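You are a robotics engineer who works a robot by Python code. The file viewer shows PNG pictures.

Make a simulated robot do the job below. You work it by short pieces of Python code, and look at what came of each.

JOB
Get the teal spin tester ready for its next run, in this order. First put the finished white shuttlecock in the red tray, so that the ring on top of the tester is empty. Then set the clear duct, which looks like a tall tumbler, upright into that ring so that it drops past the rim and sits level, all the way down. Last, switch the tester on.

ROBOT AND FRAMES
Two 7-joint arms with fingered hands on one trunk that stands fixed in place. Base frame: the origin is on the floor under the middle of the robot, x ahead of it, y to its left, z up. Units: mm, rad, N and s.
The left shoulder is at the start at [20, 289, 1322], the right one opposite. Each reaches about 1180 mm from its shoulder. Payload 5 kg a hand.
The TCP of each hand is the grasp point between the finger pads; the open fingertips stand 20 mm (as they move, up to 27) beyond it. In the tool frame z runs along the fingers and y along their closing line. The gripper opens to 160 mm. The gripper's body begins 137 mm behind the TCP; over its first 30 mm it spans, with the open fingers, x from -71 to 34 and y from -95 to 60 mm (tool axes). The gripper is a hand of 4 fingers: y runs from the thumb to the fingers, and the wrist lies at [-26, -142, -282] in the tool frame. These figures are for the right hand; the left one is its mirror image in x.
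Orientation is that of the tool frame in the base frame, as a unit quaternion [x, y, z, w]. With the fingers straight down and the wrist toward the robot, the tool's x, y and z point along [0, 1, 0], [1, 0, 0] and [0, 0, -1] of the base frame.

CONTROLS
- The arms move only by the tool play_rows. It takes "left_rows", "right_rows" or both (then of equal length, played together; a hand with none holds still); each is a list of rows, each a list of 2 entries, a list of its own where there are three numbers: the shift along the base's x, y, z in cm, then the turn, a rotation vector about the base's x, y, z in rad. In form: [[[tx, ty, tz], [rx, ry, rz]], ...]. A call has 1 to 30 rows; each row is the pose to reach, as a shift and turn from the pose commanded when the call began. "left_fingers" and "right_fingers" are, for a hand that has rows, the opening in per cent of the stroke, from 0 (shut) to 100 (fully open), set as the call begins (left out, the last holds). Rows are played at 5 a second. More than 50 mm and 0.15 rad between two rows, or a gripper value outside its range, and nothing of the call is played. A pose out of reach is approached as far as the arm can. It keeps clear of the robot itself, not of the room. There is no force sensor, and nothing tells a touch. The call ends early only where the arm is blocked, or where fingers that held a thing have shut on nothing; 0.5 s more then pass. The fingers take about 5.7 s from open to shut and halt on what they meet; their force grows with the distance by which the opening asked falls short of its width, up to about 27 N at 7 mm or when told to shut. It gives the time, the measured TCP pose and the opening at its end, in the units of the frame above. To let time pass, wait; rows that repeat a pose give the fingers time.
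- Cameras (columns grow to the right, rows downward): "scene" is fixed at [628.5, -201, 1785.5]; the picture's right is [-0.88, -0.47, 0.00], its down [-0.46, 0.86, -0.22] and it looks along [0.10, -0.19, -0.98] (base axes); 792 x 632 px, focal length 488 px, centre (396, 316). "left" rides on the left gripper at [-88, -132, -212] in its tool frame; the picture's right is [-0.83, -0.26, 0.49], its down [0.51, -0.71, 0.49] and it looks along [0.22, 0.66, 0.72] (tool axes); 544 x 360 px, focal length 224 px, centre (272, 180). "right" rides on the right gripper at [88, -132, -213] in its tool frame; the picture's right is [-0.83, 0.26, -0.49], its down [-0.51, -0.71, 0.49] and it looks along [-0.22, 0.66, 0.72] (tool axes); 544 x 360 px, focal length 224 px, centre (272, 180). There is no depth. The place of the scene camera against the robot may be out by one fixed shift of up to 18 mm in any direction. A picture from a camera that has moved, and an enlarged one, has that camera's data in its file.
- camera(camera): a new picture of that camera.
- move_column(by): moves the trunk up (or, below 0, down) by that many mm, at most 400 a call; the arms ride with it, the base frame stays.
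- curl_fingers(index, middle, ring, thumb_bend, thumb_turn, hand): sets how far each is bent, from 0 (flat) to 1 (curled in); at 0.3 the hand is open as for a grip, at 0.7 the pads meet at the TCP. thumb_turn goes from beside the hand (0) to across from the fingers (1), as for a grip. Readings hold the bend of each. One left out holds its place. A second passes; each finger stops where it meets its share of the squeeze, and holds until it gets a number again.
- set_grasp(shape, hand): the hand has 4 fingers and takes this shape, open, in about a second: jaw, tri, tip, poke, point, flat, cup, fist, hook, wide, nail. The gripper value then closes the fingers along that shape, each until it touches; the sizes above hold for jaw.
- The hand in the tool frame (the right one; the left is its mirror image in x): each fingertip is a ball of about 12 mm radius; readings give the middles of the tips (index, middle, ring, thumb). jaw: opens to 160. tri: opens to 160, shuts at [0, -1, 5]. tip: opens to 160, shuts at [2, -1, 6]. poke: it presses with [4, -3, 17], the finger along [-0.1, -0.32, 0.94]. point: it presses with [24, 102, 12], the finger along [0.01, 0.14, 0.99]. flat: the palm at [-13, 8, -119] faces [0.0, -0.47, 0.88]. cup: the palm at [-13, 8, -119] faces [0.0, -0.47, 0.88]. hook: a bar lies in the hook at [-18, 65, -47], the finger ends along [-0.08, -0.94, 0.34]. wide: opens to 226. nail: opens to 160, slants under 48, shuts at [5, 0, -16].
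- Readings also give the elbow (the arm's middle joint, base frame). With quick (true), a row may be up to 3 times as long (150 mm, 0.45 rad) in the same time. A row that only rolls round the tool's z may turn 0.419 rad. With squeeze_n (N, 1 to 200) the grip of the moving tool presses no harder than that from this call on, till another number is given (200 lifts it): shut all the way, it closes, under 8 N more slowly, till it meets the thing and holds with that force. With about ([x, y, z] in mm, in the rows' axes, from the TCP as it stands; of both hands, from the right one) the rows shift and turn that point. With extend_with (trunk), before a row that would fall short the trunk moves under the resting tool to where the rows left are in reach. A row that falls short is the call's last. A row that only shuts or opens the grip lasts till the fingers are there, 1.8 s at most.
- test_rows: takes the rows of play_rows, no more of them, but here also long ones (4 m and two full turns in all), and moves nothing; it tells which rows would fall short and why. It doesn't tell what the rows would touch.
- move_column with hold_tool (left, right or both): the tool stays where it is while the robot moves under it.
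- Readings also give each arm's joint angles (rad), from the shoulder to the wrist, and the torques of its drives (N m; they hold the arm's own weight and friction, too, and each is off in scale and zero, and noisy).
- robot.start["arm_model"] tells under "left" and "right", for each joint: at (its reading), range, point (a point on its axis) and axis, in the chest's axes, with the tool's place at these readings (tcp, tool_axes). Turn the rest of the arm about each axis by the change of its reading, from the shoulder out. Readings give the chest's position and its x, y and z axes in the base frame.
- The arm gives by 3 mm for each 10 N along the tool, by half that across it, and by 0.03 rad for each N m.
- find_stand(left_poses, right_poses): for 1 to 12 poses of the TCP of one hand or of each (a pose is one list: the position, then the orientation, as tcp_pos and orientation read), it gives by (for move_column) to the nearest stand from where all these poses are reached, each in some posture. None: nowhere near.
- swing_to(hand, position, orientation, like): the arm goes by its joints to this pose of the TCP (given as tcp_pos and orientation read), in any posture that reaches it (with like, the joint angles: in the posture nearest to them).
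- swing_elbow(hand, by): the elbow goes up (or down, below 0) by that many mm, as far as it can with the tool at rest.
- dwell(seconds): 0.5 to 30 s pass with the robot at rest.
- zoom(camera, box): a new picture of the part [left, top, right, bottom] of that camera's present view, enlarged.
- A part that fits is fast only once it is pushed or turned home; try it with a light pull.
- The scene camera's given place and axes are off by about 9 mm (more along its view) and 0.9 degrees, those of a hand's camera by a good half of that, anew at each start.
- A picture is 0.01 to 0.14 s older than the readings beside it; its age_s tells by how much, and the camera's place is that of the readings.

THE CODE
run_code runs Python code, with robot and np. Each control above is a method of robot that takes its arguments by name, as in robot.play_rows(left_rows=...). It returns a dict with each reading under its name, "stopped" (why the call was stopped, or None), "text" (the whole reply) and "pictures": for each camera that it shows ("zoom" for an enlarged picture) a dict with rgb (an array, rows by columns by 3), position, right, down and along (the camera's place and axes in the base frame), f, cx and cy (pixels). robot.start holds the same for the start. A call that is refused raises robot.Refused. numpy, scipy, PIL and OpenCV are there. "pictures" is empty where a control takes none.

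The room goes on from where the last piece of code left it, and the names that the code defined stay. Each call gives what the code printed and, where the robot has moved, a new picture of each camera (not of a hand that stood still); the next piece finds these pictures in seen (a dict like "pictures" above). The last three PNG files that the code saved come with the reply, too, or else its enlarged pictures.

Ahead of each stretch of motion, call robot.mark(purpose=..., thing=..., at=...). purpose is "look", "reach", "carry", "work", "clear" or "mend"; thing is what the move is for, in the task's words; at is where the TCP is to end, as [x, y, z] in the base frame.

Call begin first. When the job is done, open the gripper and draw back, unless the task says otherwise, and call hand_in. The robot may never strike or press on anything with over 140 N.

Request:
begin()

```text
The code runs in /workdir/runs/start0.
clock: 0.0
left_tcp_pos: [600.2, 9.3, 1058.5]
left_orientation: [0.707, 0.707, 0.0, -0.002]
left_grip_width: 159.8
left_shape: jaw
left_bend: [0.3, 0.3, 0.3, 0.3, 0.97]
left_fingertips: [[-11.3, 90.8, 4.7], [19.6, 92.0, 6.5], [48.0, 93.0, -0.7], [0.5, -92.4, 2.7]]
left_joint angles: [2.548, -0.084, 0.586, 2.072, 1.361, 0.538, -1.044]
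left_joint torques: [34.66, 13.13, 4.07, -17.87, -1.44, 1.62, 0.06]
left_elbow: [291.6, 231.7, 1676.1]
right_tcp_pos: [491.5, -489.6, 1158.3]
right_orientation: [0.708, 0.707, 0.0, -0.001]
right_grip_width: 159.4
right_shape: jaw
right_bend: [0.3, 0.3, 0.3, 0.3, 0.97]
right_fingertips: [[11.4, 91.7, 5.0], [-19.3, 92.0, 5.5], [-47.9, 92.9, 0.1], [0.3, -92.9, 3.3]]
right_joint angles: [2.871, -0.051, -0.702, 2.318, -1.655, 0.569, 1.229]
right_joint torques: [28.93, -11.53, -2.42, -15.18, 1.88, 1.55, 0.51]
right_elbow: [168.1, -289.8, 1747.1]
trunk travel left (down, up): [-323.0, 367.0]
chest position: [6.8, -2.9, 1320.1]
chest axes: [[1.0, 0.0, -0.0059], [0.0, 1.0, 0.0022], [0.0059, -0.0022, 1.0]]
at 0 s; pictures: scene, right, left
```

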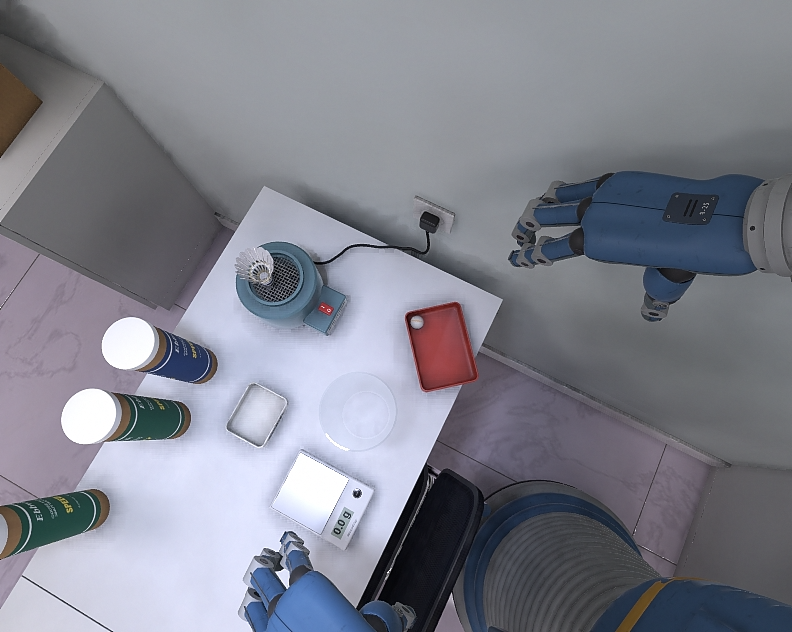

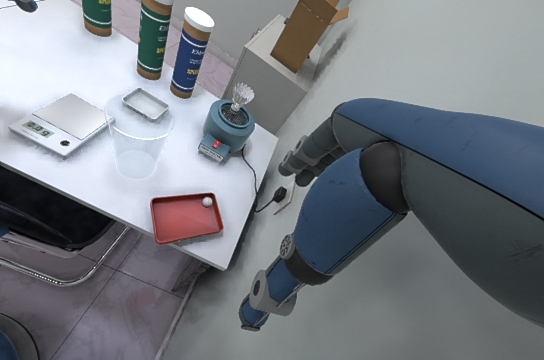

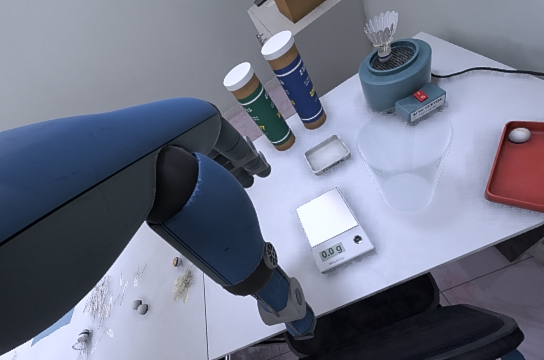

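```python
from PIL import Image
import json
S=robot.start
for k,v in S.items():
    if k not in('pictures','text'): print(k,v)
for c,p in S['pictures'].items():
    print(c,{k:v for k,v in p.items() if k!='rgb'})
z1=robot.zoom(camera='scene',box=[220,220,360,350])
z2=robot.zoom(camera='left',box=[340,0,480,130])
z3=robot.zoom(camera='right',box=[180,70,280,170])
for z in(z1,z2,z3):
    p=z['pictures']['zoom'];print({k:v for k,v in p.items() if k!='rgb'},p['rgb'].shape)
```

```text
stopped None
clock 0.0
left_tcp_pos [600.2, 9.3, 1058.5]
left_orientation [0.707, 0.707, 0.0, -0.002]
left_grip_width 159.8
left_shape jaw
left_bend [0.3, 0.3, 0.3, 0.3, 0.97]
left_fingertips [[-11.3, 90.8, 4.7], [19.6, 92.0, 6.5], [48.0, 93.0, -0.7], [0.5, -92.4, 2.7]]
left_joint angles [2.548, -0.084, 0.586, 2.072, 1.361, 0.538, -1.044]
left_joint torques [34.66, 13.13, 4.07, -17.87, -1.44, 1.62, 0.06]
left_elbow [291.6, 231.7, 1676.1]
right_tcp_pos [491.5, -489.6, 1158.3]
right_orientation [0.708, 0.707, 0.0, -0.001]
right_grip_width 159.4
right_shape jaw
right_bend [0.3, 0.3, 0.3, 0.3, 0.97]
right_fingertips [[11.4, 91.7, 5.0], [-19.3, 92.0, 5.5], [-47.9, 92.9, 0.1], [0.3, -92.9, 3.3]]
right_joint angles [2.871, -0.051, -0.702, 2.318, -1.655, 0.569, 1.229]
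right_joint torques [28.93, -11.53, -2.42, -15.18, 1.88, 1.55, 0.51]
right_elbow [168.1, -289.8, 1747.1]
trunk travel left (down, up) [-323.0, 367.0]
chest position [6.8, -2.9, 1320.1]
chest axes [[1.0, 0.0, -0.0059], [0.0, 1.0, 0.0022], [0.0059, -0.0022, 1.0]]
arm_model {'left': {'at': [2.54748, -0.08395, 0.58661, 2.07153, 1.36205, 0.53774, -1.04318], 'range': [[-1.15192, 2.96706], [-0.40143, 2.56563], [-2.56563, 2.56563], [0.03491, 2.51327], [-2.86234, 2.86234], [-2.00713, 2.00713], [-3.00197, 3.00197]], 'point': [[12.2, 211.1, 0.5], [12.2, 292.0, 0.4], [86.4, 280.9, 111.6], [282.6, 236.1, 353.9], [352.8, 165.6, 260.3], [442.5, 40.5, 25.5], [476.0, 40.4, -18.0]], 'axis': [[0.0, -1.0, 0.0022], [-0.8319, 0.0012, 0.5549], [-0.5529, 0.0821, -0.8292], [0.4993, 0.8293, -0.2509], [-0.3197, 0.4455, 0.8363], [0.6843, -0.5019, 0.529], [-0.6102, 0.0029, 0.7922]], 'slides': [False, False, False, False, False, False, False], 'tcp': [587.9, 13.1, -254.8], 'tool_axes': [[0.0003, 1.0, -0.0034], [0.9999, -0.0003, 0.0106], [0.0106, -0.0034, -0.9999]]}, 'right': {'at': [2.87142, -0.05131, -0.70215, 2.31692, -1.65422, 0.56828, 1.22906], 'range': [[-1.15192, 2.96706], [-0.40143, 2.56563], [-2.56563, 2.56563], [0.03491, 2.51327], [-2.86234, 2.86234], [-2.00713, 2.00713], [-3.00197, 3.00197]], 'point': [[12.2, -205.3, 1.5], [12.2, -286.2, 1.6], [47.2, -279.0, 130.9], [154.7, -284.6, 426.9], [227.8, -365.8, 345.0], [331.8, -509.0, 127.1], [365.4, -509.2, 83.6]], 'axis': [[0.0, -1.0, 0.0022], [0.9653, -0.0006, -0.2612], [0.2608, 0.0535, 0.9639], [0.6132, 0.762, -0.2082], [0.3705, -0.5102, -0.7762], [0.7463, -0.334, 0.5757], [0.6098, -0.0035, -0.7925]], 'slides': [False, False, False, False, False, False, False], 'tcp': [477.1, -483.8, -153.5], 'tool_axes': [[0.0011, 1.0, -0.0035], [0.9999, -0.001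, 0.0101], [0.0101, -0.0035, -0.9999]]}}
scene {'position': array([ 628.5, -201. , 1785.5]), 'right': array([-0.8801, -0.4747,  0.    ]), 'down': array([-0.4631,  0.8586, -0.2197]), 'along': array([ 0.1043, -0.1934, -0.9756]), 'f': 487.9, 'cx': 396.0, 'cy': 316.0, 'age_s': 0.142}
right {'position': array([ 359.5, -401.3, 1370.9]), 'right': array([ 0.2588, -0.8348,  0.4859]), 'down': array([-0.7116, -0.5049, -0.4885]), 'along': array([ 0.6532, -0.2194, -0.7247]), 'f': 224.3, 'cx': 272.0, 'cy': 180.0, 'age_s': 0.122}
left {'position': array([ 467.9,  -80.4, 1270.4]), 'right': array([-0.2595, -0.8347, -0.4858]), 'down': array([-0.7107,  0.5056, -0.4891]), 'along': array([ 0.6538,  0.2185, -0.7245]), 'f': 224.3, 'cx': 272.0, 'cy': 180.0, 'age_s': 0.114}
{'position': array([ 628.5, -201. , 1785.5]), 'right': array([-0.8801, -0.4747,  0.    ]), 'down': array([-0.4631,  0.8586, -0.2197]), 'along': array([ 0.1043, -0.1934, -0.9756]), 'f': 2371.9, 'cx': 911.3, 'cy': 466.7, 'age_s': 0.142} (632, 792, 3)
{'position': array([ 467.9,  -80.4, 1270.4]), 'right': array([-0.2595, -0.8347, -0.4858]), 'down': array([-0.7107,  0.5056, -0.4891]), 'along': array([ 0.6538,  0.2185, -0.7245]), 'f': 621.3, 'cx': -110.2, 'cy': 498.5, 'age_s': 0.114} (360, 544, 3)
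{'position': array([ 359.5, -401.3, 1370.9]), 'right': array([ 0.2588, -0.8348,  0.4859]), 'down': array([-0.7116, -0.5049, -0.4885]), 'along': array([ 0.6532, -0.2194, -0.7247]), 'f': 807.6, 'cx': 423.2, 'cy': 396.0, 'age_s': 0.122} (360, 544, 3)
at 0 s; pictures: 002_zoom.png, 003_zoom.png, 004_zoom.png
```

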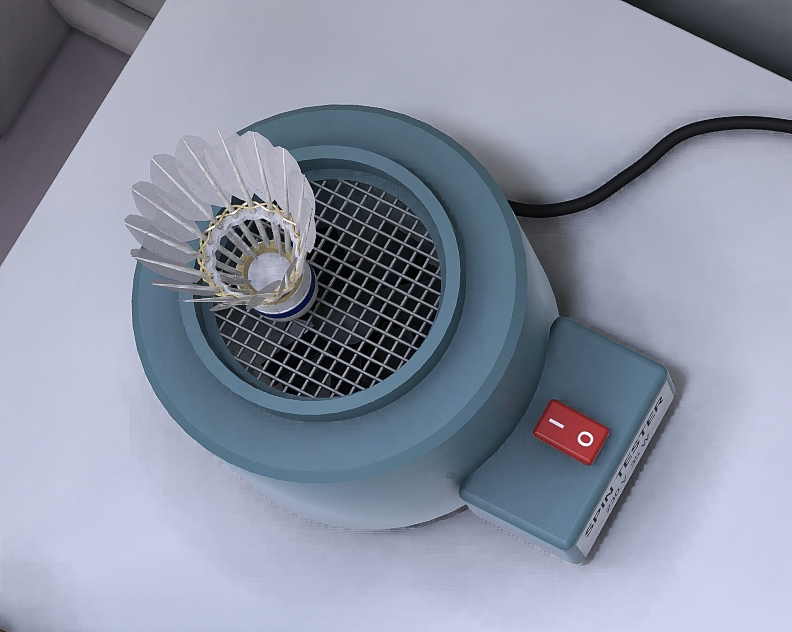

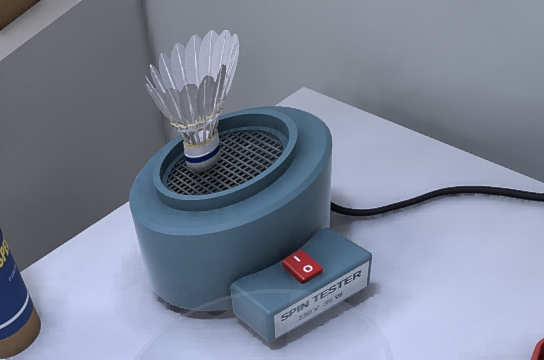

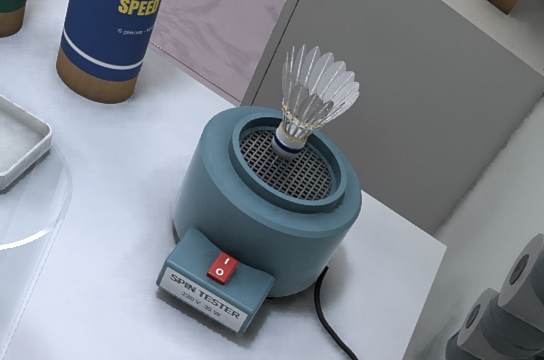

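```python
Z={'s_t':z1['pictures']['zoom'],'l_t':z2['pictures']['zoom'],'r_t':z3['pictures']['zoom']}
def zoom(cam,box,name=None):
    p=robot.zoom(camera=cam,box=box)['pictures']['zoom']
    if name: Z[name]=p
    return p
def ray(p,u,v):
    d=np.array(p['along'])+np.array(p['right'])*(u-p['cx'])/p['f']+np.array(p['down'])*(v-p['cy'])/p['f']
    return np.array(p['position'],float),d/np.linalg.norm(d)
def proj(p,X):
    d=np.array(X,float)-np.array(p['position'])
    z=d@np.array(p['along'])
    return np.stack([p['cx']+p['f']*(d@np.array(p['right']))/z,p['cy']+p['f']*(d@np.array(p['down']))/z],-1)
def tri(*obs):
    A=np.zeros((3,3));b=np.zeros(3);R=[]
    for p,u,v in obs:
        o,d=ray(p,u,v);M=np.eye(3)-np.outer(d,d);A+=M;b+=M@o;R.append((o,M))
    X=np.linalg.solve(A,b)
    return X.round(1),[round(float(np.linalg.norm(M@(X-o))),1) for o,M in R]
def atz(p,u,v,z):
    o,d=ray(p,u,v);return (o+d*(z-o[2])/d[2]).round(1)
zoom('scene',[300,350,420,470],'s_d')
zoom('left',[330,95,480,225],'l_d')
zoom('right',[85,85,195,190],'r_d')
print('O',tri((Z['s_t'],585.5,438.5),(Z['l_t'],308,268.5),(Z['r_t'],219.5,271.5)))
print('I',tri((Z['s_t'],556,423.5),(Z['l_t'],297,259),(Z['r_t'],226,261.5)))
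```

```text
O (array([ 854.3, -348.1,  821.6]), [10.3, 6.9, 4.3])
I (array([ 867.8, -348. ,  823.3]), [10.7, 7.2, 4.2])
at 0 s; pictures: 005_zoom.png, 006_zoom.png, 007_zoom.png
```

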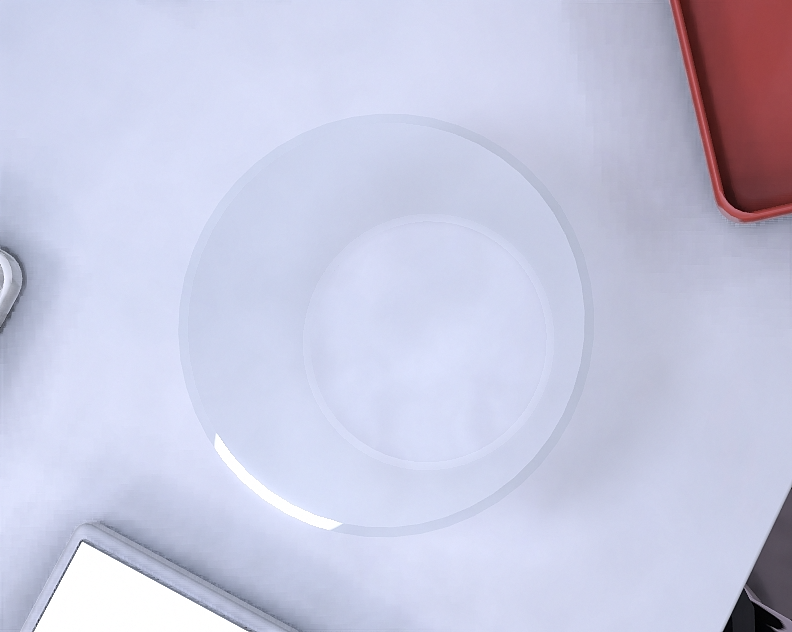

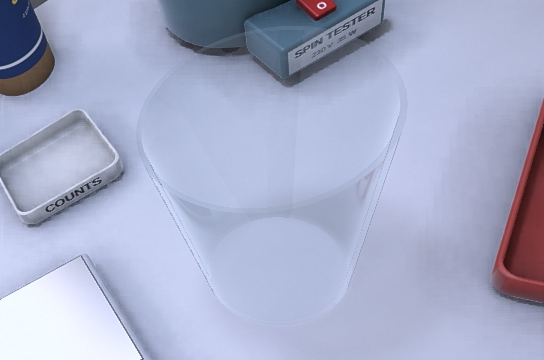

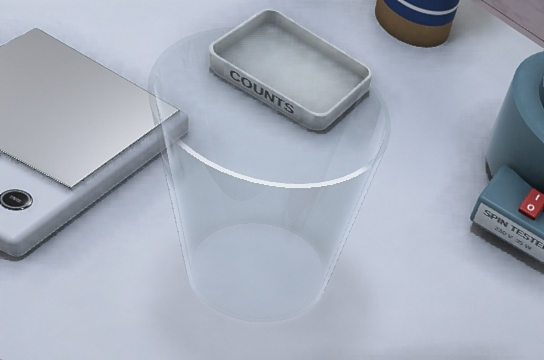

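```python
zoom('scene',[385,280,515,400],'s_y')
zoom('left',[440,100,544,225],'l_y')
zoom('right',[135,175,245,280],'r_y')
```

```text
at 0 s; pictures: 008_zoom.png, 009_zoom.png, 010_zoom.png
```

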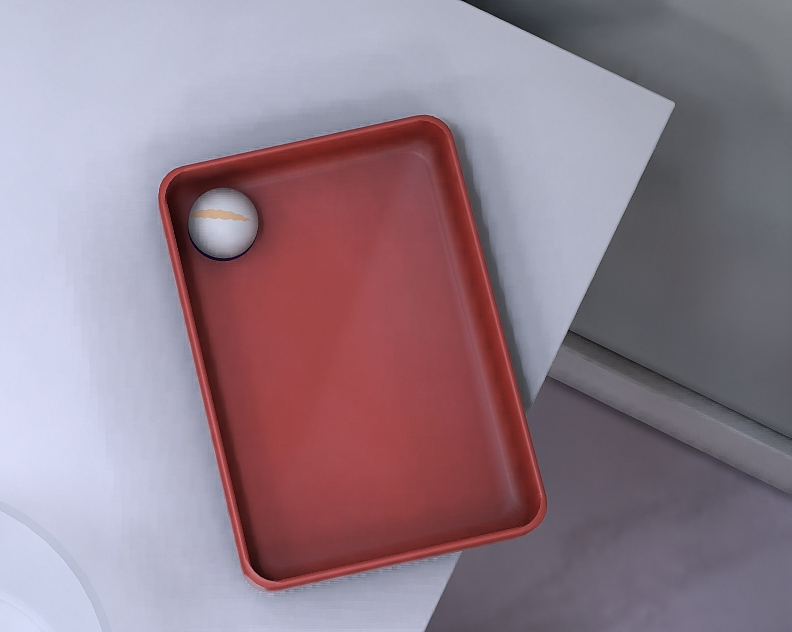

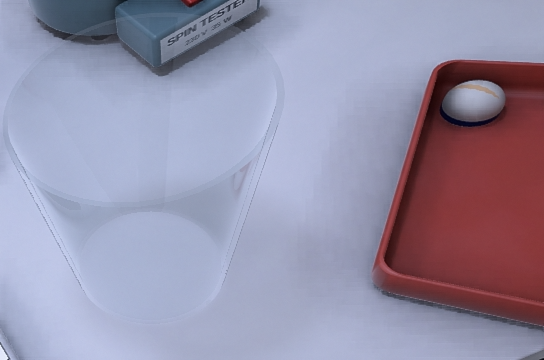

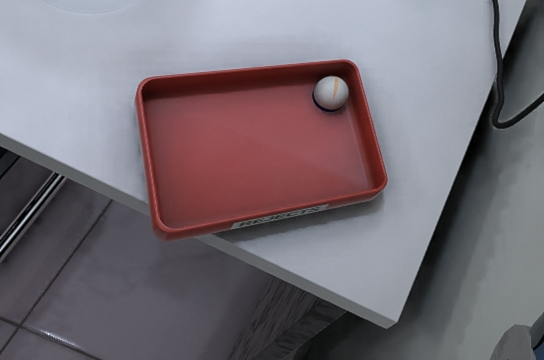

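```python
zoom('scene',[215,375,395,555],'s_s')
zoom('left',[250,125,420,280],'l_s')
zoom('right',[0,70,180,175],'r_s')
```

```text
at 0 s; pictures: 011_zoom.png, 012_zoom.png, 013_zoom.png
```

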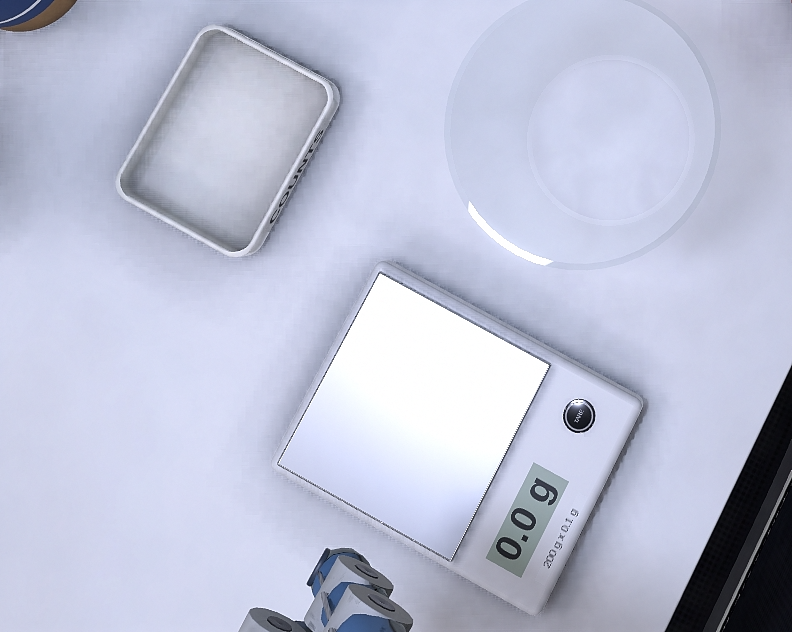

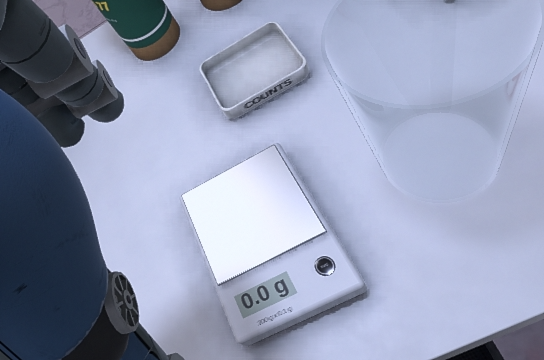

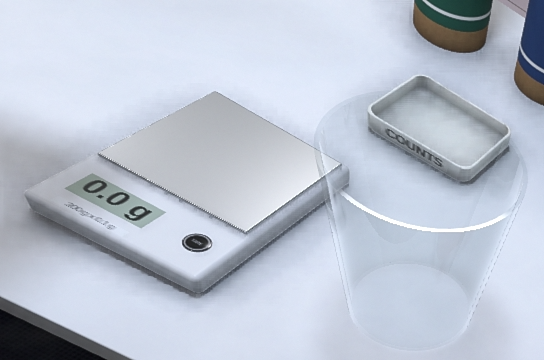

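```python
zoom('scene',[490,160,700,330],'s_rh')
zoom('scene',[225,515,425,632],'s_lh')
from scipy.spatial.transform import Rotation as Rot
def tips(r,h):
    R=Rot.from_quat(r[h+'_orientation']);return np.array(r[h+'_tcp_pos'])+R.apply(np.array(r[h+'_fingertips']))
print(proj(Z['s_rh'],tips(S,'right')),proj(Z['s_lh'],tips(S,'left')))
```

```text
[[123.42612536 366.92074102]
 [157.6224953  297.86744664]
 [191.8877791  227.54433239]
 [607.3007988  573.10854001]] [[253.88310338 238.05762407]
 [206.4711169  318.4547659 ]
 [155.92495161 400.77037632]
 [695.2916324  546.22335119]]
at 0 s; pictures: 014_zoom.png, 015_zoom.png
```

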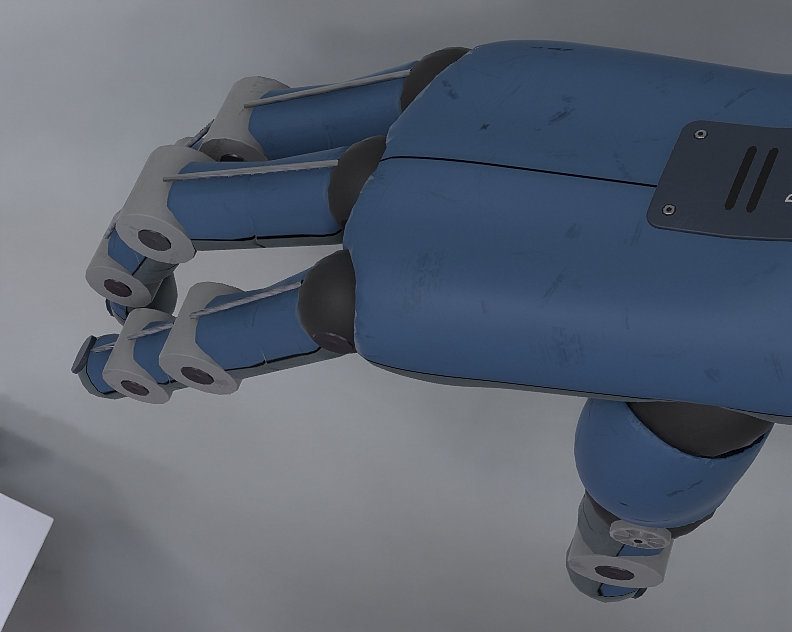

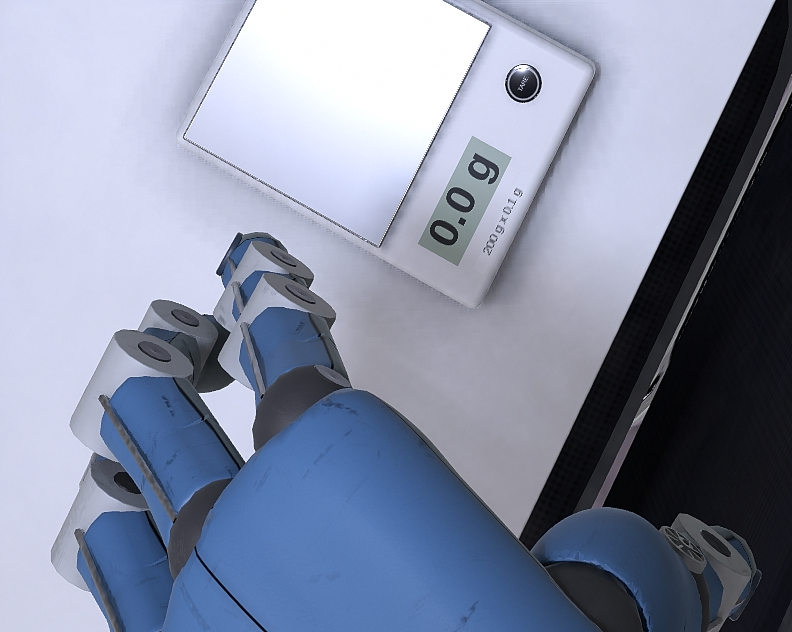

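```python
from scipy.optimize import least_squares
for k in Z: Z[k]['cam']={'s':'scene','l':'left','r':'right'}[k[0]]
def zoom(cam,box,name=None):
    p=robot.zoom(camera=cam,box=[int(round(b)) for b in box])['pictures']['zoom'];p['cam']=cam
    if name: Z[name]=p
    return p
zoom('scene',[215,150,347,255],'s_c')
CAL={c:np.zeros(6) for c in('scene','left','right')}
def cor(p,cal=None):
    c=(cal or CAL)[p['cam']]
    A=np.array([p['right'],p['down'],p['along']]).T
    U,_,Vt=np.linalg.svd(A);A=U@Vt
    B=A@Rot.from_rotvec(c[3:]).as_matrix()
    q=dict(p);q['position']=np.array(p['position'])+A@c[:3];q['right'],q['down'],q['along']=B.T
    return q
PTS={
'O':[('s_t',585.5,438.5),('l_t',308,268.5),('r_t',219.5,271.5)],
'I':[('s_t',556,423.5),('l_t',297,259),('r_t',226,261.5)],
'pFR':[('s_s',380,272),('l_s',275.5,144.5),('r_s',343,163.5)],
'pNR':[('s_s',550,365),('l_s',326.5,231.5),('r_s',246.5,232.5)],
'pNL':[('s_s',452,560),('l_s',219,284.5),('r_s',97,153.5)],
'pFL':[('s_s',278,463.5),('l_s',181.5,195),('r_s',214.5,91.5)],
'tare':[('s_s',579,415.5),('l_s',325,265.5),('r_s',197,242)],
'tNR':[('s_y',675,103),('r_y',397,322)],
'tFR':[('l_t',304,87),('r_t',447,246)],
'cork':[('s_y',223.5,222.5),('l_y',474,101),('r_y',331,92)],
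}
zoom('right',[0,0,70,46],'r_lh')
zoom('right',[220,130,380,340],'r_f')
```

```text
at 0 s; pictures: 016_zoom.png, 017_zoom.png, 018_zoom.png
```

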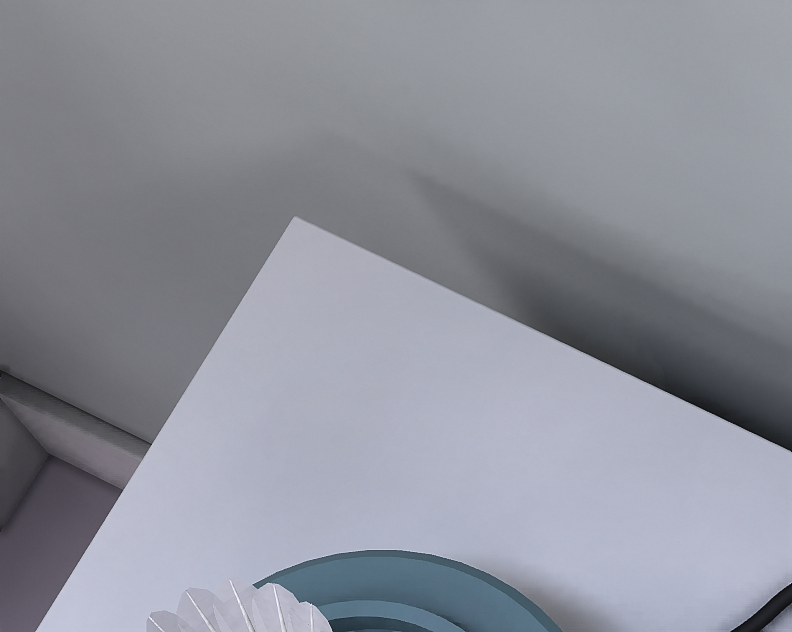

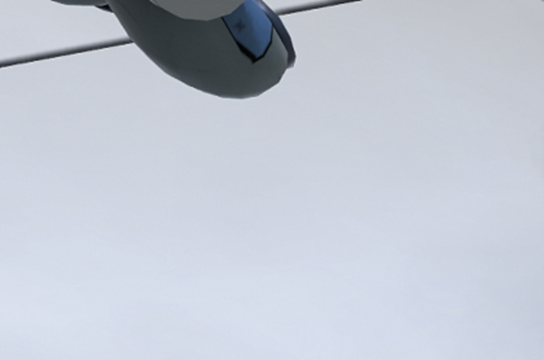

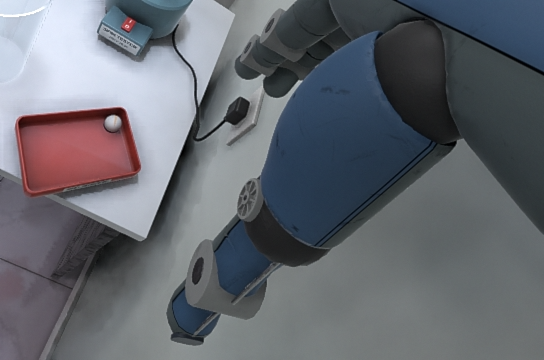

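```python
PTS['tFR'].append(('s_c',295,216))
zoom('left',[220,130,300,190],'l_f1')
zoom('right',[260,140,340,200],'r_f1')
zoom('left',[260,290,340,350],'l_f2')
TR=tips(S,'right');TL=tips(S,'left')
print(proj(Z['r_lh'],TL));print(proj(Z['r_f'],TR));print(proj(Z['l_f1'],TL));print(proj(Z['r_f1'],TR));print(proj(Z['l_f2'],TL))
KNOWN=[('s_rh',107,368,TR[0],2.5),('s_rh',603,570,TR[3],3),('s_lh',253,265,TL[0],2.5)]
def BA(extra=None,verbose=True):
    names=list(PTS);cams=list(CAL)
    x0=np.concatenate([CAL[c] for c in cams]+[tri(*[(cor(Z[k]),u,v) for k,u,v in PTS[n]])[0] for n in names])
    def f(x):
        cal={c:x[6*i:6*i+6] for i,c in enumerate(cams)}
        P={n:x[18+3*i:21+3*i] for i,n in enumerate(names)}
        r=[];C={}
        def g(k):
            if k not in C:C[k]=cor(Z[k],cal)
            return C[k]
        for n in names:
            for k,u,v in PTS[n]:
                p=g(k);d=np.linalg.norm(P[n]-p['position'])
                r+=list((proj(p,P[n])-[u,v])/np.hypot(0.8,0.5*p['f']/d))
        for k,u,v,X,s in KNOWN:
            p=g(k);d=np.linalg.norm(X-p['position'])
            r+=list((proj(p,X)-[u,v])*d/p['f']/s)
        r+=list(cal['scene']/[10,10,14,.011,.011,.011])
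        for c in('left','right'): r+=list(cal[c]/[3.5,3.5,5,.006,.006,.006])
        r.append((P['tNR'][2]-P['tFR'][2])/0.5)
        for a in('pNR','pNL','pFL'): r.append((P[a][2]-P['pFR'][2])/0.3)
        return np.array(r)
    s=least_squares(f,x0,x_scale=np.r_[np.tile([1,1,1,.001,.001,.001],3),np.ones(3*len(names))])
    x=s.x
    for i,c in enumerate(cams): CAL[c]=x[6*i:6*i+6]
    P={n:x[18+3*i:21+3*i] for i,n in enumerate(names)}
    sd=np.sqrt(np.diag(np.linalg.inv(s.jac.T@s.jac)))
    if verbose:
        print('cost',2*s.cost,len(s.fun)-len(x))
        for c in cams: print(c,CAL[c].round(4))
        for i,n in enumerate(names): print(n,P[n].round(1),sd[18+3*i:21+3*i].round(1),tri(*[(cor(Z[k]),u,v) for k,u,v in PTS[n]])[1])
    return P
np.set_printoptions(suppress=True,linewidth=160)
P=BA()
print(proj(cor(Z['r_lh']),TL))
```

```text
[[  162.27480481    26.95333206]
 [    6.4878909    -68.34071078]
 [ -161.00938701  -209.13634306]
 [-1284.89697475   216.27934057]]
[[243.67005876  68.97637491]
 [273.04190331  87.61575323]
 [303.63392615 100.6215588 ]
 [183.13785079 318.82178216]]
[[ 268.40811803  246.09175783]
 [ 166.99809772  311.4357611 ]
 [  55.90079325  352.36799357]
 [ 467.6815434  1117.25039519]]
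[[ 172.84009125  181.4716605 ]
 [ 275.63391019  246.7046382 ]
 [ 382.69803586  292.22157604]
 [ -39.00689766 1055.86562347]]
[[  28.40811803 -713.90824217]
 [ -73.00190228 -648.5642389 ]
 [-184.09920675 -607.63200643]
 [ 227.6815434   157.25039519]]
cost 19.46818480999513 38
scene [ 5.4068 -3.5757  6.2855  0.0021 -0.0003  0.0195]
left [-3.3793 -0.3024  0.6427 -0.0029 -0.005  -0.0061]
right [-2.6345  1.4254 -4.861   0.0053  0.0011 -0.002 ]
O [ 855.4 -348.1  823. ] [3.9 2.3 6.8] [0.0, 0.0, 0.0]
I [ 868.8 -348.   824.9] [4.  2.3 6.8] [0.2, 0.3, 0.4]
pFR [773.7 -77.7 793.2] [3.3 2.3 6.9] [0.6, 0.6, 0.8]
pNR [666.1 -77.3 793.2] [2.6 2.3 6.8] [0.2, 0.3, 0.4]
pNL [665.2  35.1 793.3] [2.6 3.  6.9] [0.3, 0.2, 0.5]
pFL [773.1  35.6 793.2] [3.3 3.1 6.9] [0.2, 0.7, 0.6]
tare [639.4 -61.  791.9] [2.4 2.4 6.8] [0.2, 0.1, 0.1]
tNR [ 548.3 -548.4  764.2] [2.5 3.9 8.6] [0.1, 0.1]
tFR [1142.  -544.3  764.1] [8.2 4.6 8.7] [0.3, 0.4, 0.4]
cork [ 688.6 -416.1  780. ] [2.9 2.6 7.1] [0.2, 0.2, 0.2]
[[  207.20020863    47.73811842]
 [   55.05454857   -45.88045029]
 [ -107.33354401  -183.71281752]
 [-1191.69970473   234.09864854]]
at 0 s; pictures: 019_zoom.png, 020_zoom.png, 021_zoom.png
```

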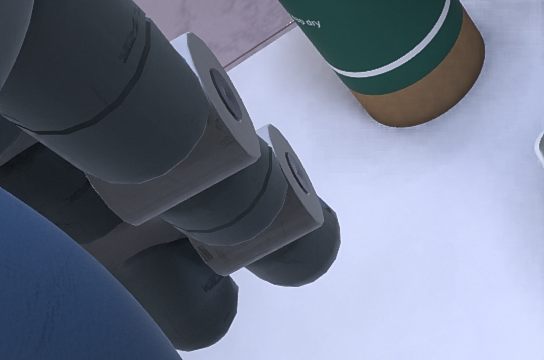

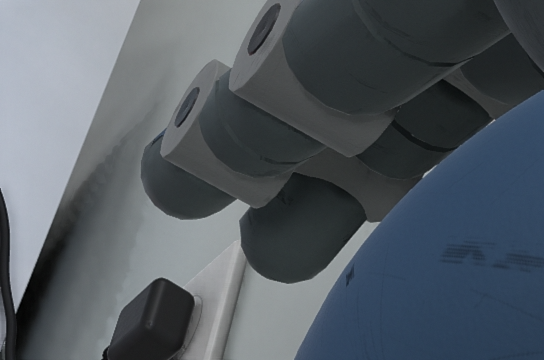

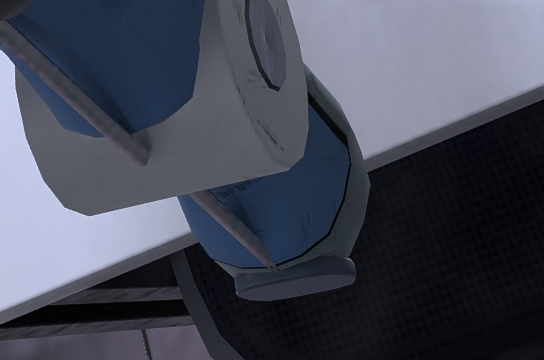

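```python
KNOWN+=[('l_f1',291,237,TL[0],1),('l_f1',188,302,TL[1],1),('r_f1',190,170,TR[0],1),('r_f1',290,233,TR[1],1),('l_f2',278,165,TL[3],2),('r_lh',222,45,TL[0],3),('r_f',192,311,TR[3],2)]
P=BA()
def fitcirc(obs,x0,fix=None):
    # horizontal circle cx,cy,z,r
    def f(x):
        r=[]
        for k,pts in obs.items():
            p=cor(Z[k])
            for u,v in pts:
                o,d=ray(p,u,v);X=o+d*(x[2]-o[2])/d[2]
                r.append(np.hypot(*(X[:2]-x[:2]))-x[3])
        if fix:
            for i,v in fix.items(): r.append((x[i]-v)*100)
        return r
    s=least_squares(f,x0);return s.x.round(1),round(float(np.sqrt(np.mean(s.fun**2))),2)
ring_out={'s_t':[(322,145),(460,275),(320,414),(181,300),(400,170),(430,365),(230,385)],
 'l_t':[(153,177),(298,132),(250,111),(200,202),(260,179)],
 'r_t':[(232,138),(347,185),(310,205),(260,114),(265,186)]}
ring_in={'s_t':[(322,158),(447,275),(320,401),(194,300)]}
d_top={'s_d':[(179,328),(593,325),(388,114),(386,537),(240,178),(535,472)],
 'l_d':[(137,135),(408,100),(250,212),(300,27)],
 'r_d':[(149,85),(391,125),(295,188),(210,163)]}
d_bot={'s_d':[(302,342),(554,342),(428,214),(428,470)],
 'l_d':[(275,327),(207,275),(350,268)],'r_d':[(260,322),(188,270),(327,280)]}
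print('ring',fitcirc(ring_out,[960,-340,870,55]))
print('dtop',fitcirc(d_top,[690,-200,930,65]))
print('dbot',fitcirc(d_bot,[690,-200,765,45]))
```

```text
cost 28.372795646429914 52
scene [ 5.492  -6.7321  7.3746 -0.0032  0.0001  0.0211]
left [-4.7824  0.4669  2.3028 -0.005  -0.0029 -0.0029]
right [-3.9044  4.5822 -4.1075  0.0062 -0.0009  0.0018]
O [ 854.8 -347.1  819.6] [2.7 1.1 3.5] [0.1, 0.1, 0.0]
I [ 868.3 -347.   821.4] [2.8 1.1 3.5] [0.2, 0.3, 0.4]
pFR [773.2 -75.9 791. ] [2.2 1.4 3.2] [0.6, 0.6, 0.8]
pNR [665.5 -75.4 791. ] [1.7 1.3 3.2] [0.2, 0.1, 0.3]
pNL [664.8  37.4 791.1] [1.8 1.8 3.2] [0.3, 0.4, 0.6]
pFL [772.9  37.7 791. ] [2.2 1.8 3.2] [0.1, 0.6, 0.5]
tare [638.8 -58.9 789.5] [1.6 1.4 3.2] [0.1, 0.1, 0.1]
tNR [ 546.6 -547.1  760.3] [1.9 2.  5.3] [0.0, 0.0]
tFR [1140.8 -543.6  760.2] [5.9 2.5 5.3] [0.1, 0.4, 0.5]
cork [ 687.4 -414.8  776.8] [2.2 1.2 3.8] [0.2, 0.1, 0.1]
ring (array([ 964.8, -347.4,  882.1,   55.2]), 1.24)
dtop (array([ 696.8, -199. ,  953.1,   65.3]), 0.71)
dbot (array([ 695.1, -197.4,  762.2,   48.5]), 0.56)
at 0 s; pictures: none, as the robot has not moved
```

```python
import cv2
from scipy.ndimage import map_coordinates,gaussian_filter
def circ(c,n=120):
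    a=np.linspace(0,2*np.pi,n,endpoint=False);return np.c_[c[0]+c[3]*np.cos(a),c[1]+c[3]*np.sin(a),np.full(n,c[2])]
def overlay(k,sets,fn,sc=2,enh=False):
    p=cor(Z[k]);im=Z[k]['rgb'].astype(np.uint8)
    if enh:
        lab=cv2.cvtColor(im,cv2.COLOR_RGB2LAB);lab[...,0]=cv2.createCLAHE(4,(5,5)).apply(lab[...,0]);im=cv2.cvtColor(lab,cv2.COLOR_LAB2RGB)
    im=cv2.resize(im,None,fx=sc,fy=sc,interpolation=cv2.INTER_CUBIC)
    cols=[(255,0,0),(0,255,0),(255,255,0),(255,0,255),(0,255,255),(255,128,0)]
    for i,X in enumerate(sets):
        for u,v in np.atleast_2d(proj(p,X)):
            if abs(u)<5000 and abs(v)<5000: cv2.circle(im,(int(round(u*sc-.5)),int(round(v*sc-.5))),1,cols[i%6],-1)
    Image.fromarray(im).save(fn)
zoom('scene',[228,238,328,318],'s_r');zoom('left',[352,5,442,85],'l_r');zoom('right',[200,78,280,140],'r_r')
for k in('s_r','l_r','r_r'): overlay(k,[circ([964.8,-347.4,882.1,55.2],40),circ([964.8,-347.4,882.1,50],40)],k+'.png')
```

```text
at 0 s; pictures: s_r.png, l_r.png, r_r.png
```

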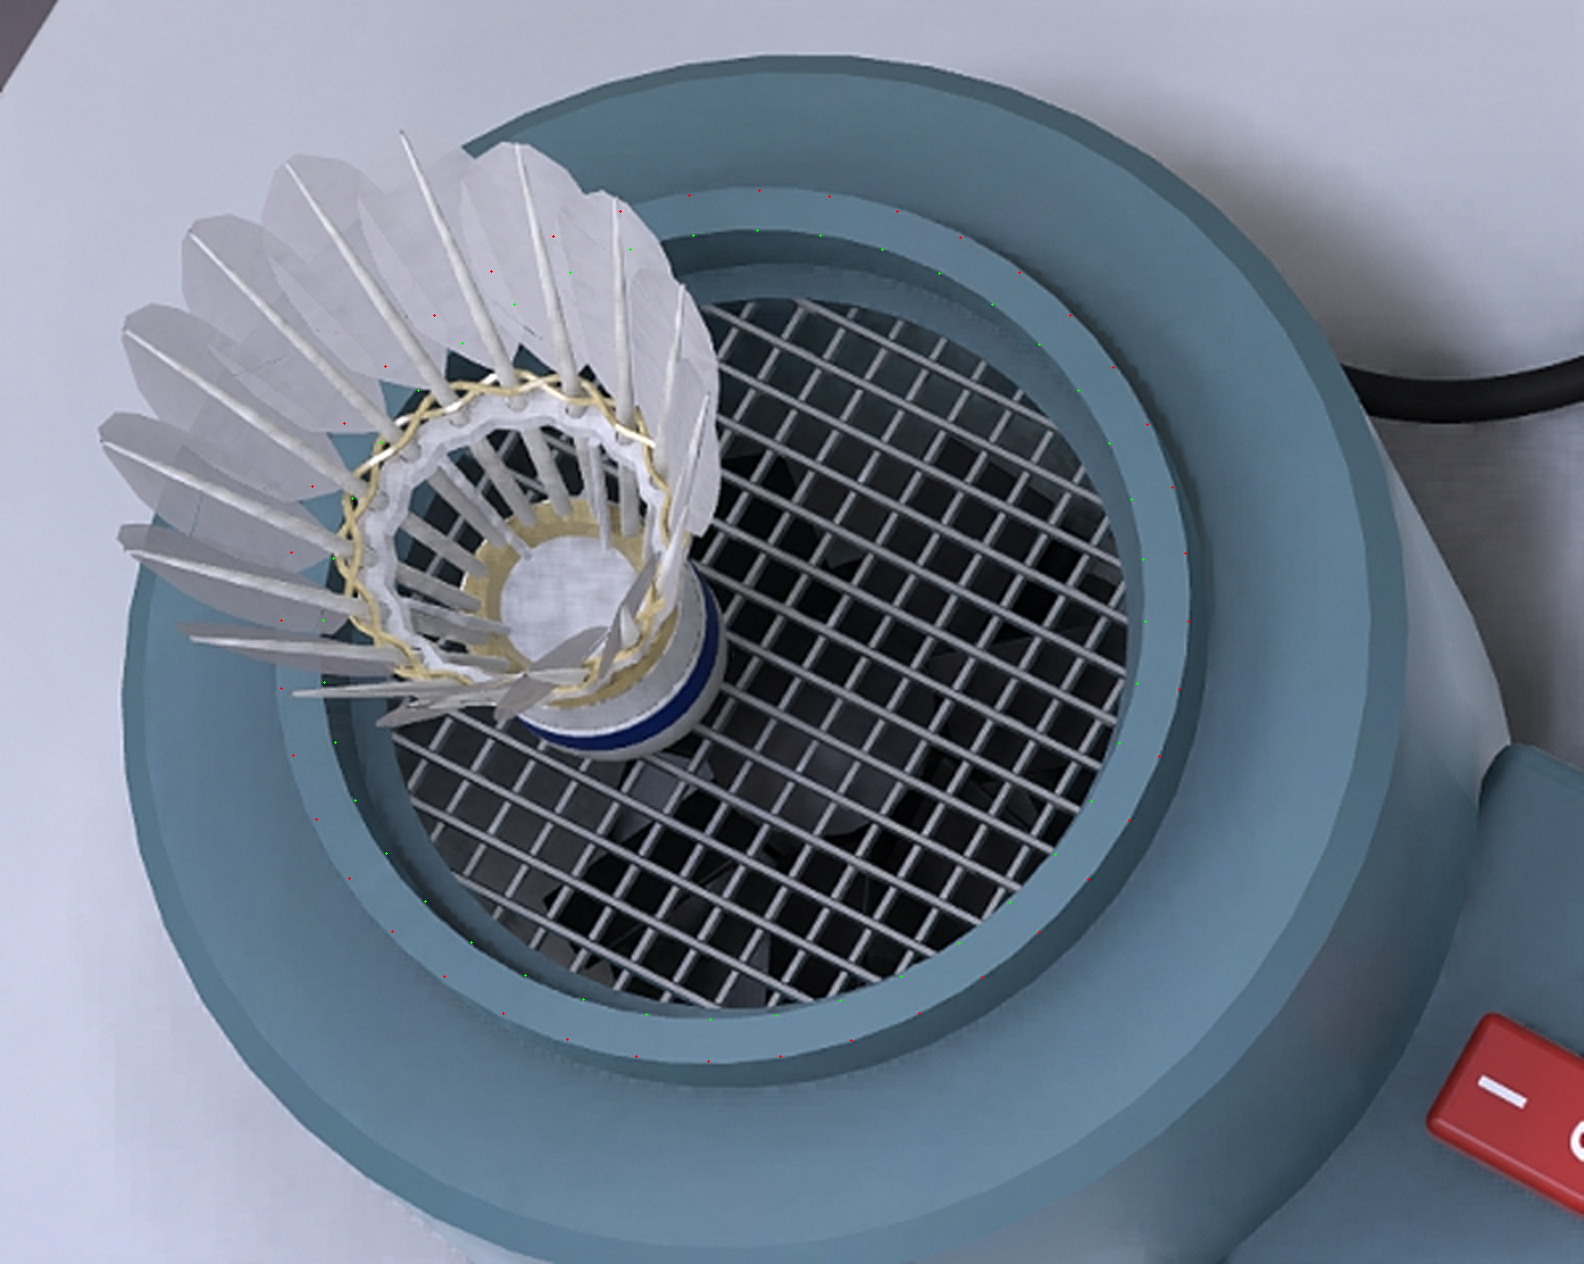

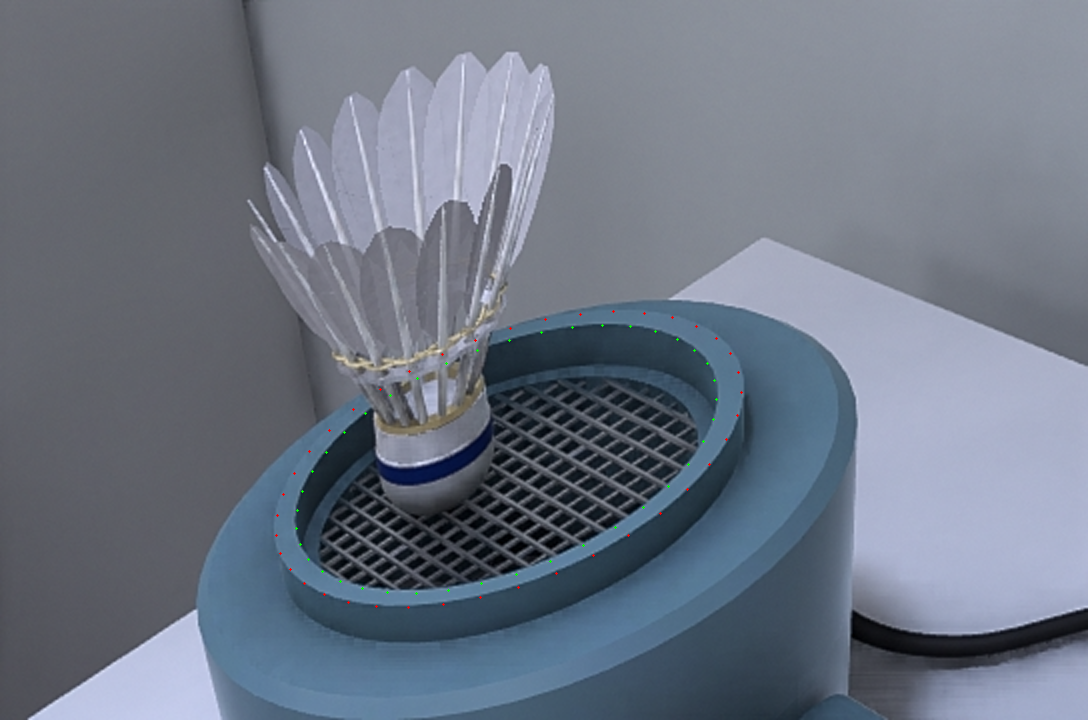

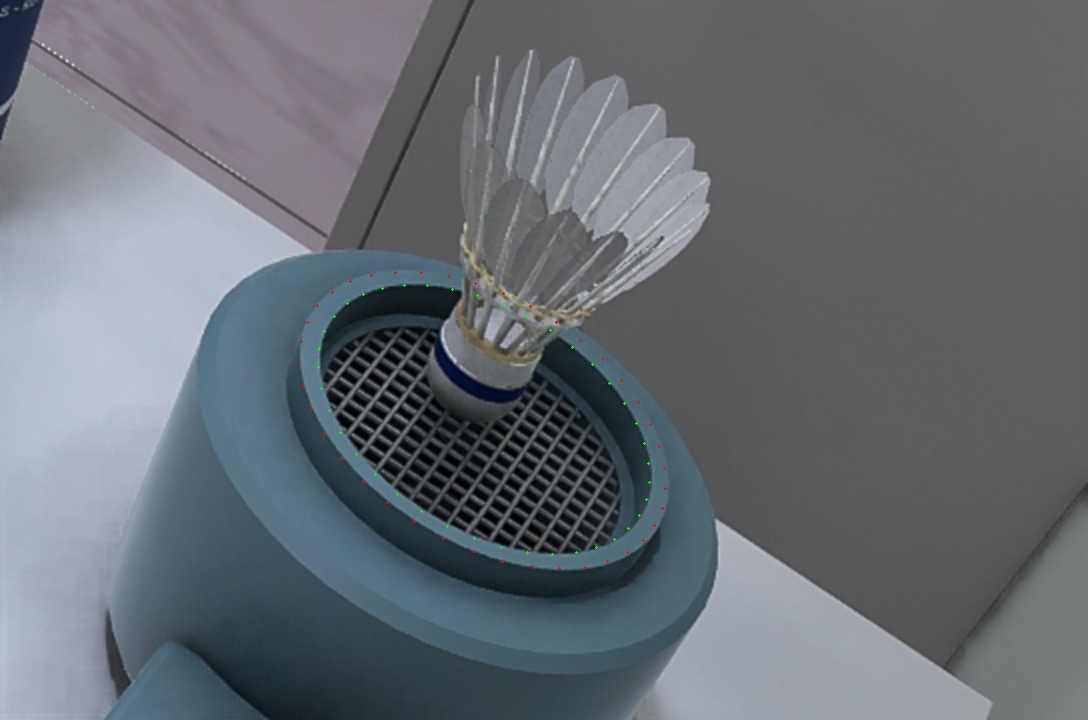

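```python
h=lambda L:[(u/2,v/2) for u,v in L]
top={'s_r':h([(402,131),(517,145),(617,198),(682,286),(287,164),(190,231),(125,328),(102,438),(122,545),(190,637),(295,694)]),
'l_r':h([(249,201),(266,164),(303,128),(353,95),(409,68),(466,54),(513,53),(543,65),(252,228),(502,165),(449,201)]),
'r_r':h([(478,77),(497,57),(531,50),(573,58),(617,77),(657,105),(689,139),(706,173),(708,205)])}
print('top',fitcirc(top,[980,-340,955,33]))
print('thread',fitcirc({'s_r':h([(342,540),(520,374),(672,510),(400,660),(400,425),(630,420)]),'l_r':h([(333,355),(400,365),(460,342),(505,295)]),'r_r':h([(463,240),(490,285),(540,313),(590,312)])},[980,-340,910,19]))
print('corktop',fitcirc({'s_r':h([(462,590),(570,500),(575,708),(678,610)]),'l_r':h([(376,420),(410,434),(455,420),(484,388)]),'r_r':h([(456,315),(475,345),(510,362),(540,354)])},[980,-340,895,13]))
print('corkc',tri((cor(Z['s_r']),620/2,655/2),(cor(Z['l_r']),437/2,462/2),(cor(Z['r_r']),478/2,374/2)))
print('ringin',fitcirc({'s_r':h([(760,229),(1143,610),(720,1020),(322,680),(1040,338),(1055,857),(420,905)]),'l_r':h([(295,520),(400,590),(600,323),(718,395),(600,535),(340,432)]),'r_r':h([(319,365),(410,284),(652,480),(560,555),(430,513)])},[965,-347,882,50]))
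print('ringout',fitcirc({'s_r':h([(760,186),(1190,600),(710,1064),(276,690),(1075,310),(1090,883),(388,936)]),'l_r':h([(275,520),(408,605),(620,309),(745,390),(628,534),(330,423)]),'r_r':h([(300,360),(420,269),(669,490),(560,570),(415,519)])},[965,-347,882,55]))
print('ledge',fitcirc({'s_r':h([(780,263),(1000,335),(900,282)]),'l_r':h([(600,364),(500,383),(680,380),(320,505)]),'r_r':h([(400,314),(350,328),(600,405),(632,470)])},[965,-347,870,50],fix={3:50.5}))
print('bodytop',fitcirc({'s_r':h([(800,72),(1370,640),(145,720),(1200,1040)]),'l_r':h([(215,600),(400,706),(838,390),(700,575)]),'r_r':h([(212,350),(560,653),(350,560),(706,540)])},[965,-347,870,76]))
sy=cor(Z['s_y']);ry=cor(Z['r_y']);sc=cor(dict(S['pictures']['scene'],cam='scene'));lc=cor(dict(S['pictures']['left'],cam='left'));rc=cor(dict(S['pictures']['right'],cam='right'))
for a,b in(((166,175),(353,63)),((440,120),(385,186)),((541,522),(160,232)),((254,583),(141,81))): print('tray',tri((sy,*a),(ry,*b)))
print('tube blue top',tri((sc,128,343),(lc,277,44),(rc,199,17)))
print('tube green top',tri((sc,89,416),(lc,238,76)))
print('plug',tri((sc,429,222),(rc,280,194)))
zoom('scene',[305,290,355,330],'s_w');zoom('left',[402,82,444,110],'l_w');zoom('right',[200,133,234,156],'r_w')
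```

```text
top (array([ 976.7, -338.1,  968.4,   33.4]), 0.25)
thread (array([ 976.8, -337.9,  925.4,   19.6]), 0.56)
corktop (array([ 975.9, -337.7,  901.8,   13. ]), 0.28)
corkc (array([ 974.8, -337.5,  884.3]), [0.7, 0.5, 1.1])
ringin (array([ 964.9, -347.5,  882.8,   50.2]), 0.34)
ringout (array([ 964.9, -347.5,  883. ,   55.7]), 0.34)
ledge (array([ 967.2, -347.7,  869.1,   50.5]), 1.08)
bodytop (array([ 964.2, -346.5,  872.6,   74.9]), 2.21)
tray (array([ 715.2, -418.7,  789.4]), [0.6, 0.6])
tray (array([ 628.7, -488.6,  789.4]), [0.1, 0.1])
tray (array([ 525.1, -362.8,  787.3]), [0.6, 0.6])
tray (array([ 613.2, -291.8,  790.9]), [0.2, 0.2])
tube blue top (array([1055.6, -128.2, 1032.9]), [1.5, 1.9, 2.3])
tube green top (array([1048.6,   -8.8, 1029.7]), [0.5, 0.5])
plug (array([ 747.9, -575.5,  902.5]), [0.2, 0.2])
at 0 s; pictures: 025_zoom.png, 026_zoom.png, 027_zoom.png
```

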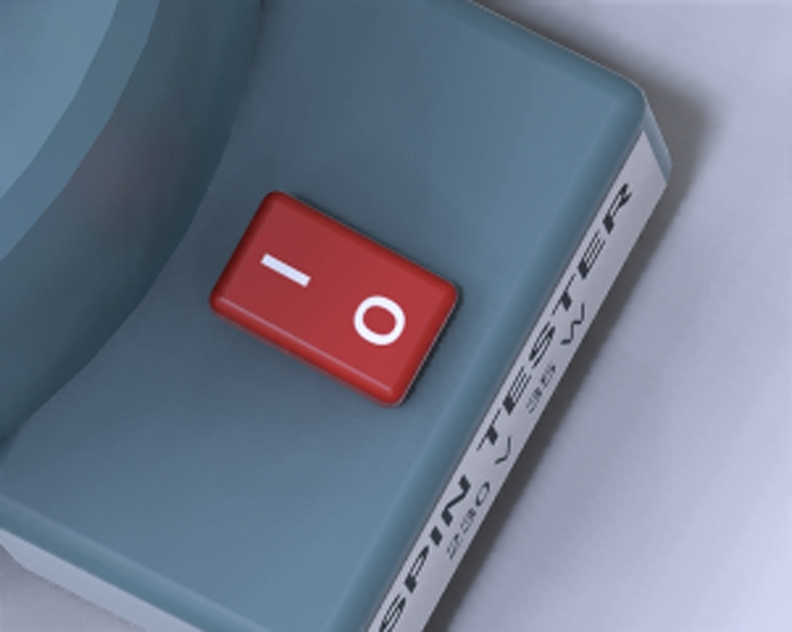

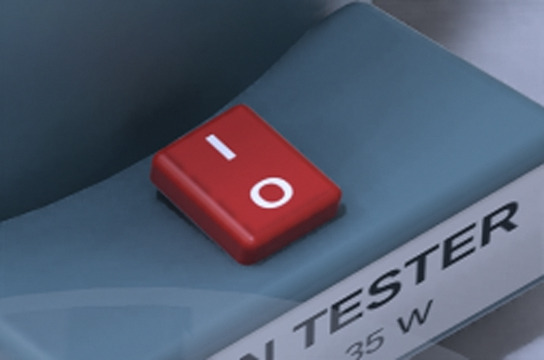

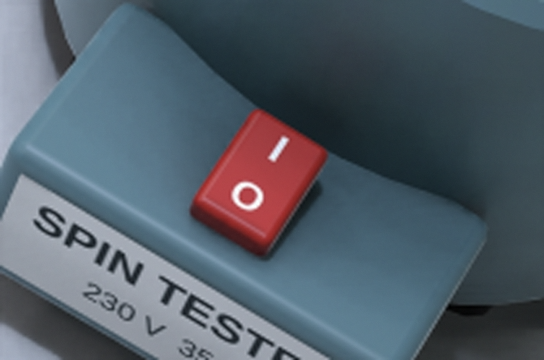

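```python
PTS['O']=[('s_w',379,321),('l_w',270,193),('r_w',247.5,196)]
PTS['I']=[('s_w',285.5,270.5),('l_w',220.5,146.5),('r_w',278.5,149)]
P=BA(verbose=False);print(P['O'],P['I'])
def totool(r,hd,X): return Rot.from_quat(r[hd+'_orientation']).inv().apply(np.array(X)-np.array(r[hd+'_tcp_pos'])).round(1)
for n,a,k,b in(('DIP',(130,387),'r_f1',(185,107)),('PIP',(197,374),'r_f1',(264,29)),('thIP',(615,571),'r_f',(198,270)),('thwheel',(638,539),'r_f',(245,200))):
    X,e=tri((cor(Z['s_rh']),*a),(cor(Z[k]),*b));print(n,totool(S,'right',X),e)
for n,a,k,b in(('DIP',(284,258),'l_f1',(298,172)),('PIP',(302,295),'l_f1',(227,94)),('thIP',(716,544),'l_f2',(266,40))):
    X,e=tri((cor(Z['s_lh']),*a),(cor(Z[k]),*b));print('L',n,totool(S,'left',X),e)
o,d=ray(cor(Z['s_rh']),347,300)
for z in (1260,1280,1300): print('MCP',totool(S,'right',o+d*(z-o[2])/d[2]))
for a,b,c in(((277,192),(242,104),(327,150)),((210,297),(151,157),(255,109)),((397,402),(248,250),(193,203)),((457,292),(340,190),(267,240)),((640,88),None,(484,218))):
    ob=[(cor(Z['s_w']),*a),(cor(Z['r_w']),*c)]+([(cor(Z['l_w']),*b)] if b else [])
    print(tri(*ob))
print('socket',tri((sc,455,213),(cor(Z['r_f']),226,146)))
zoom('left',[100,80,340,345],'l_h');zoom('scene',[400,180,520,280],'s_p');zoom('right',[230,90,440,340],'r_h')
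```

```text
[ 855.21084559 -347.16281287  818.97228283] [ 868.285606   -347.17413906  821.92337948]
DIP [ 24.9  84.  -18.4] [0.6, 0.6]
PIP [ 28.1  69.8 -58.4] [0.8, 0.8]
thIP [ 16.3 -84.4 -31.6] [1.0, 1.0]
thwheel [ 26.2 -68.3 -82.1] [0.9, 0.9]
L DIP [-25.9  80.9 -20.6] [0.2, 0.2]
L PIP [-29.6  67.3 -59.1] [0.1, 0.1]
L thIP [-18.2 -86.7 -31.4] [0.2, 0.2]
MCP [   4.3   43.8 -101.8]
MCP [  14.8   47.3 -121.7]
MCP [  25.4   50.8 -141.7]
(array([ 874.2, -355.4,  822.6]), [0.2, 0.2, 0.2])
(array([ 875.2, -339.2,  821.4]), [0.6, 0.5, 0.2])
(array([ 848.8, -339. ,  815.8]), [0.3, 0.1, 0.4])
(array([ 848.4, -355.1,  817.9]), [0.2, 0.1, 0.2])
(array([ 829.8, -385.1,  873.1]), [5.7, 5.7])
socket (array([ 712.1, -612.7,  859.2]), [20.6, 20.6])
at 0 s; pictures: 028_zoom.png, 029_zoom.png, 030_zoom.png
```

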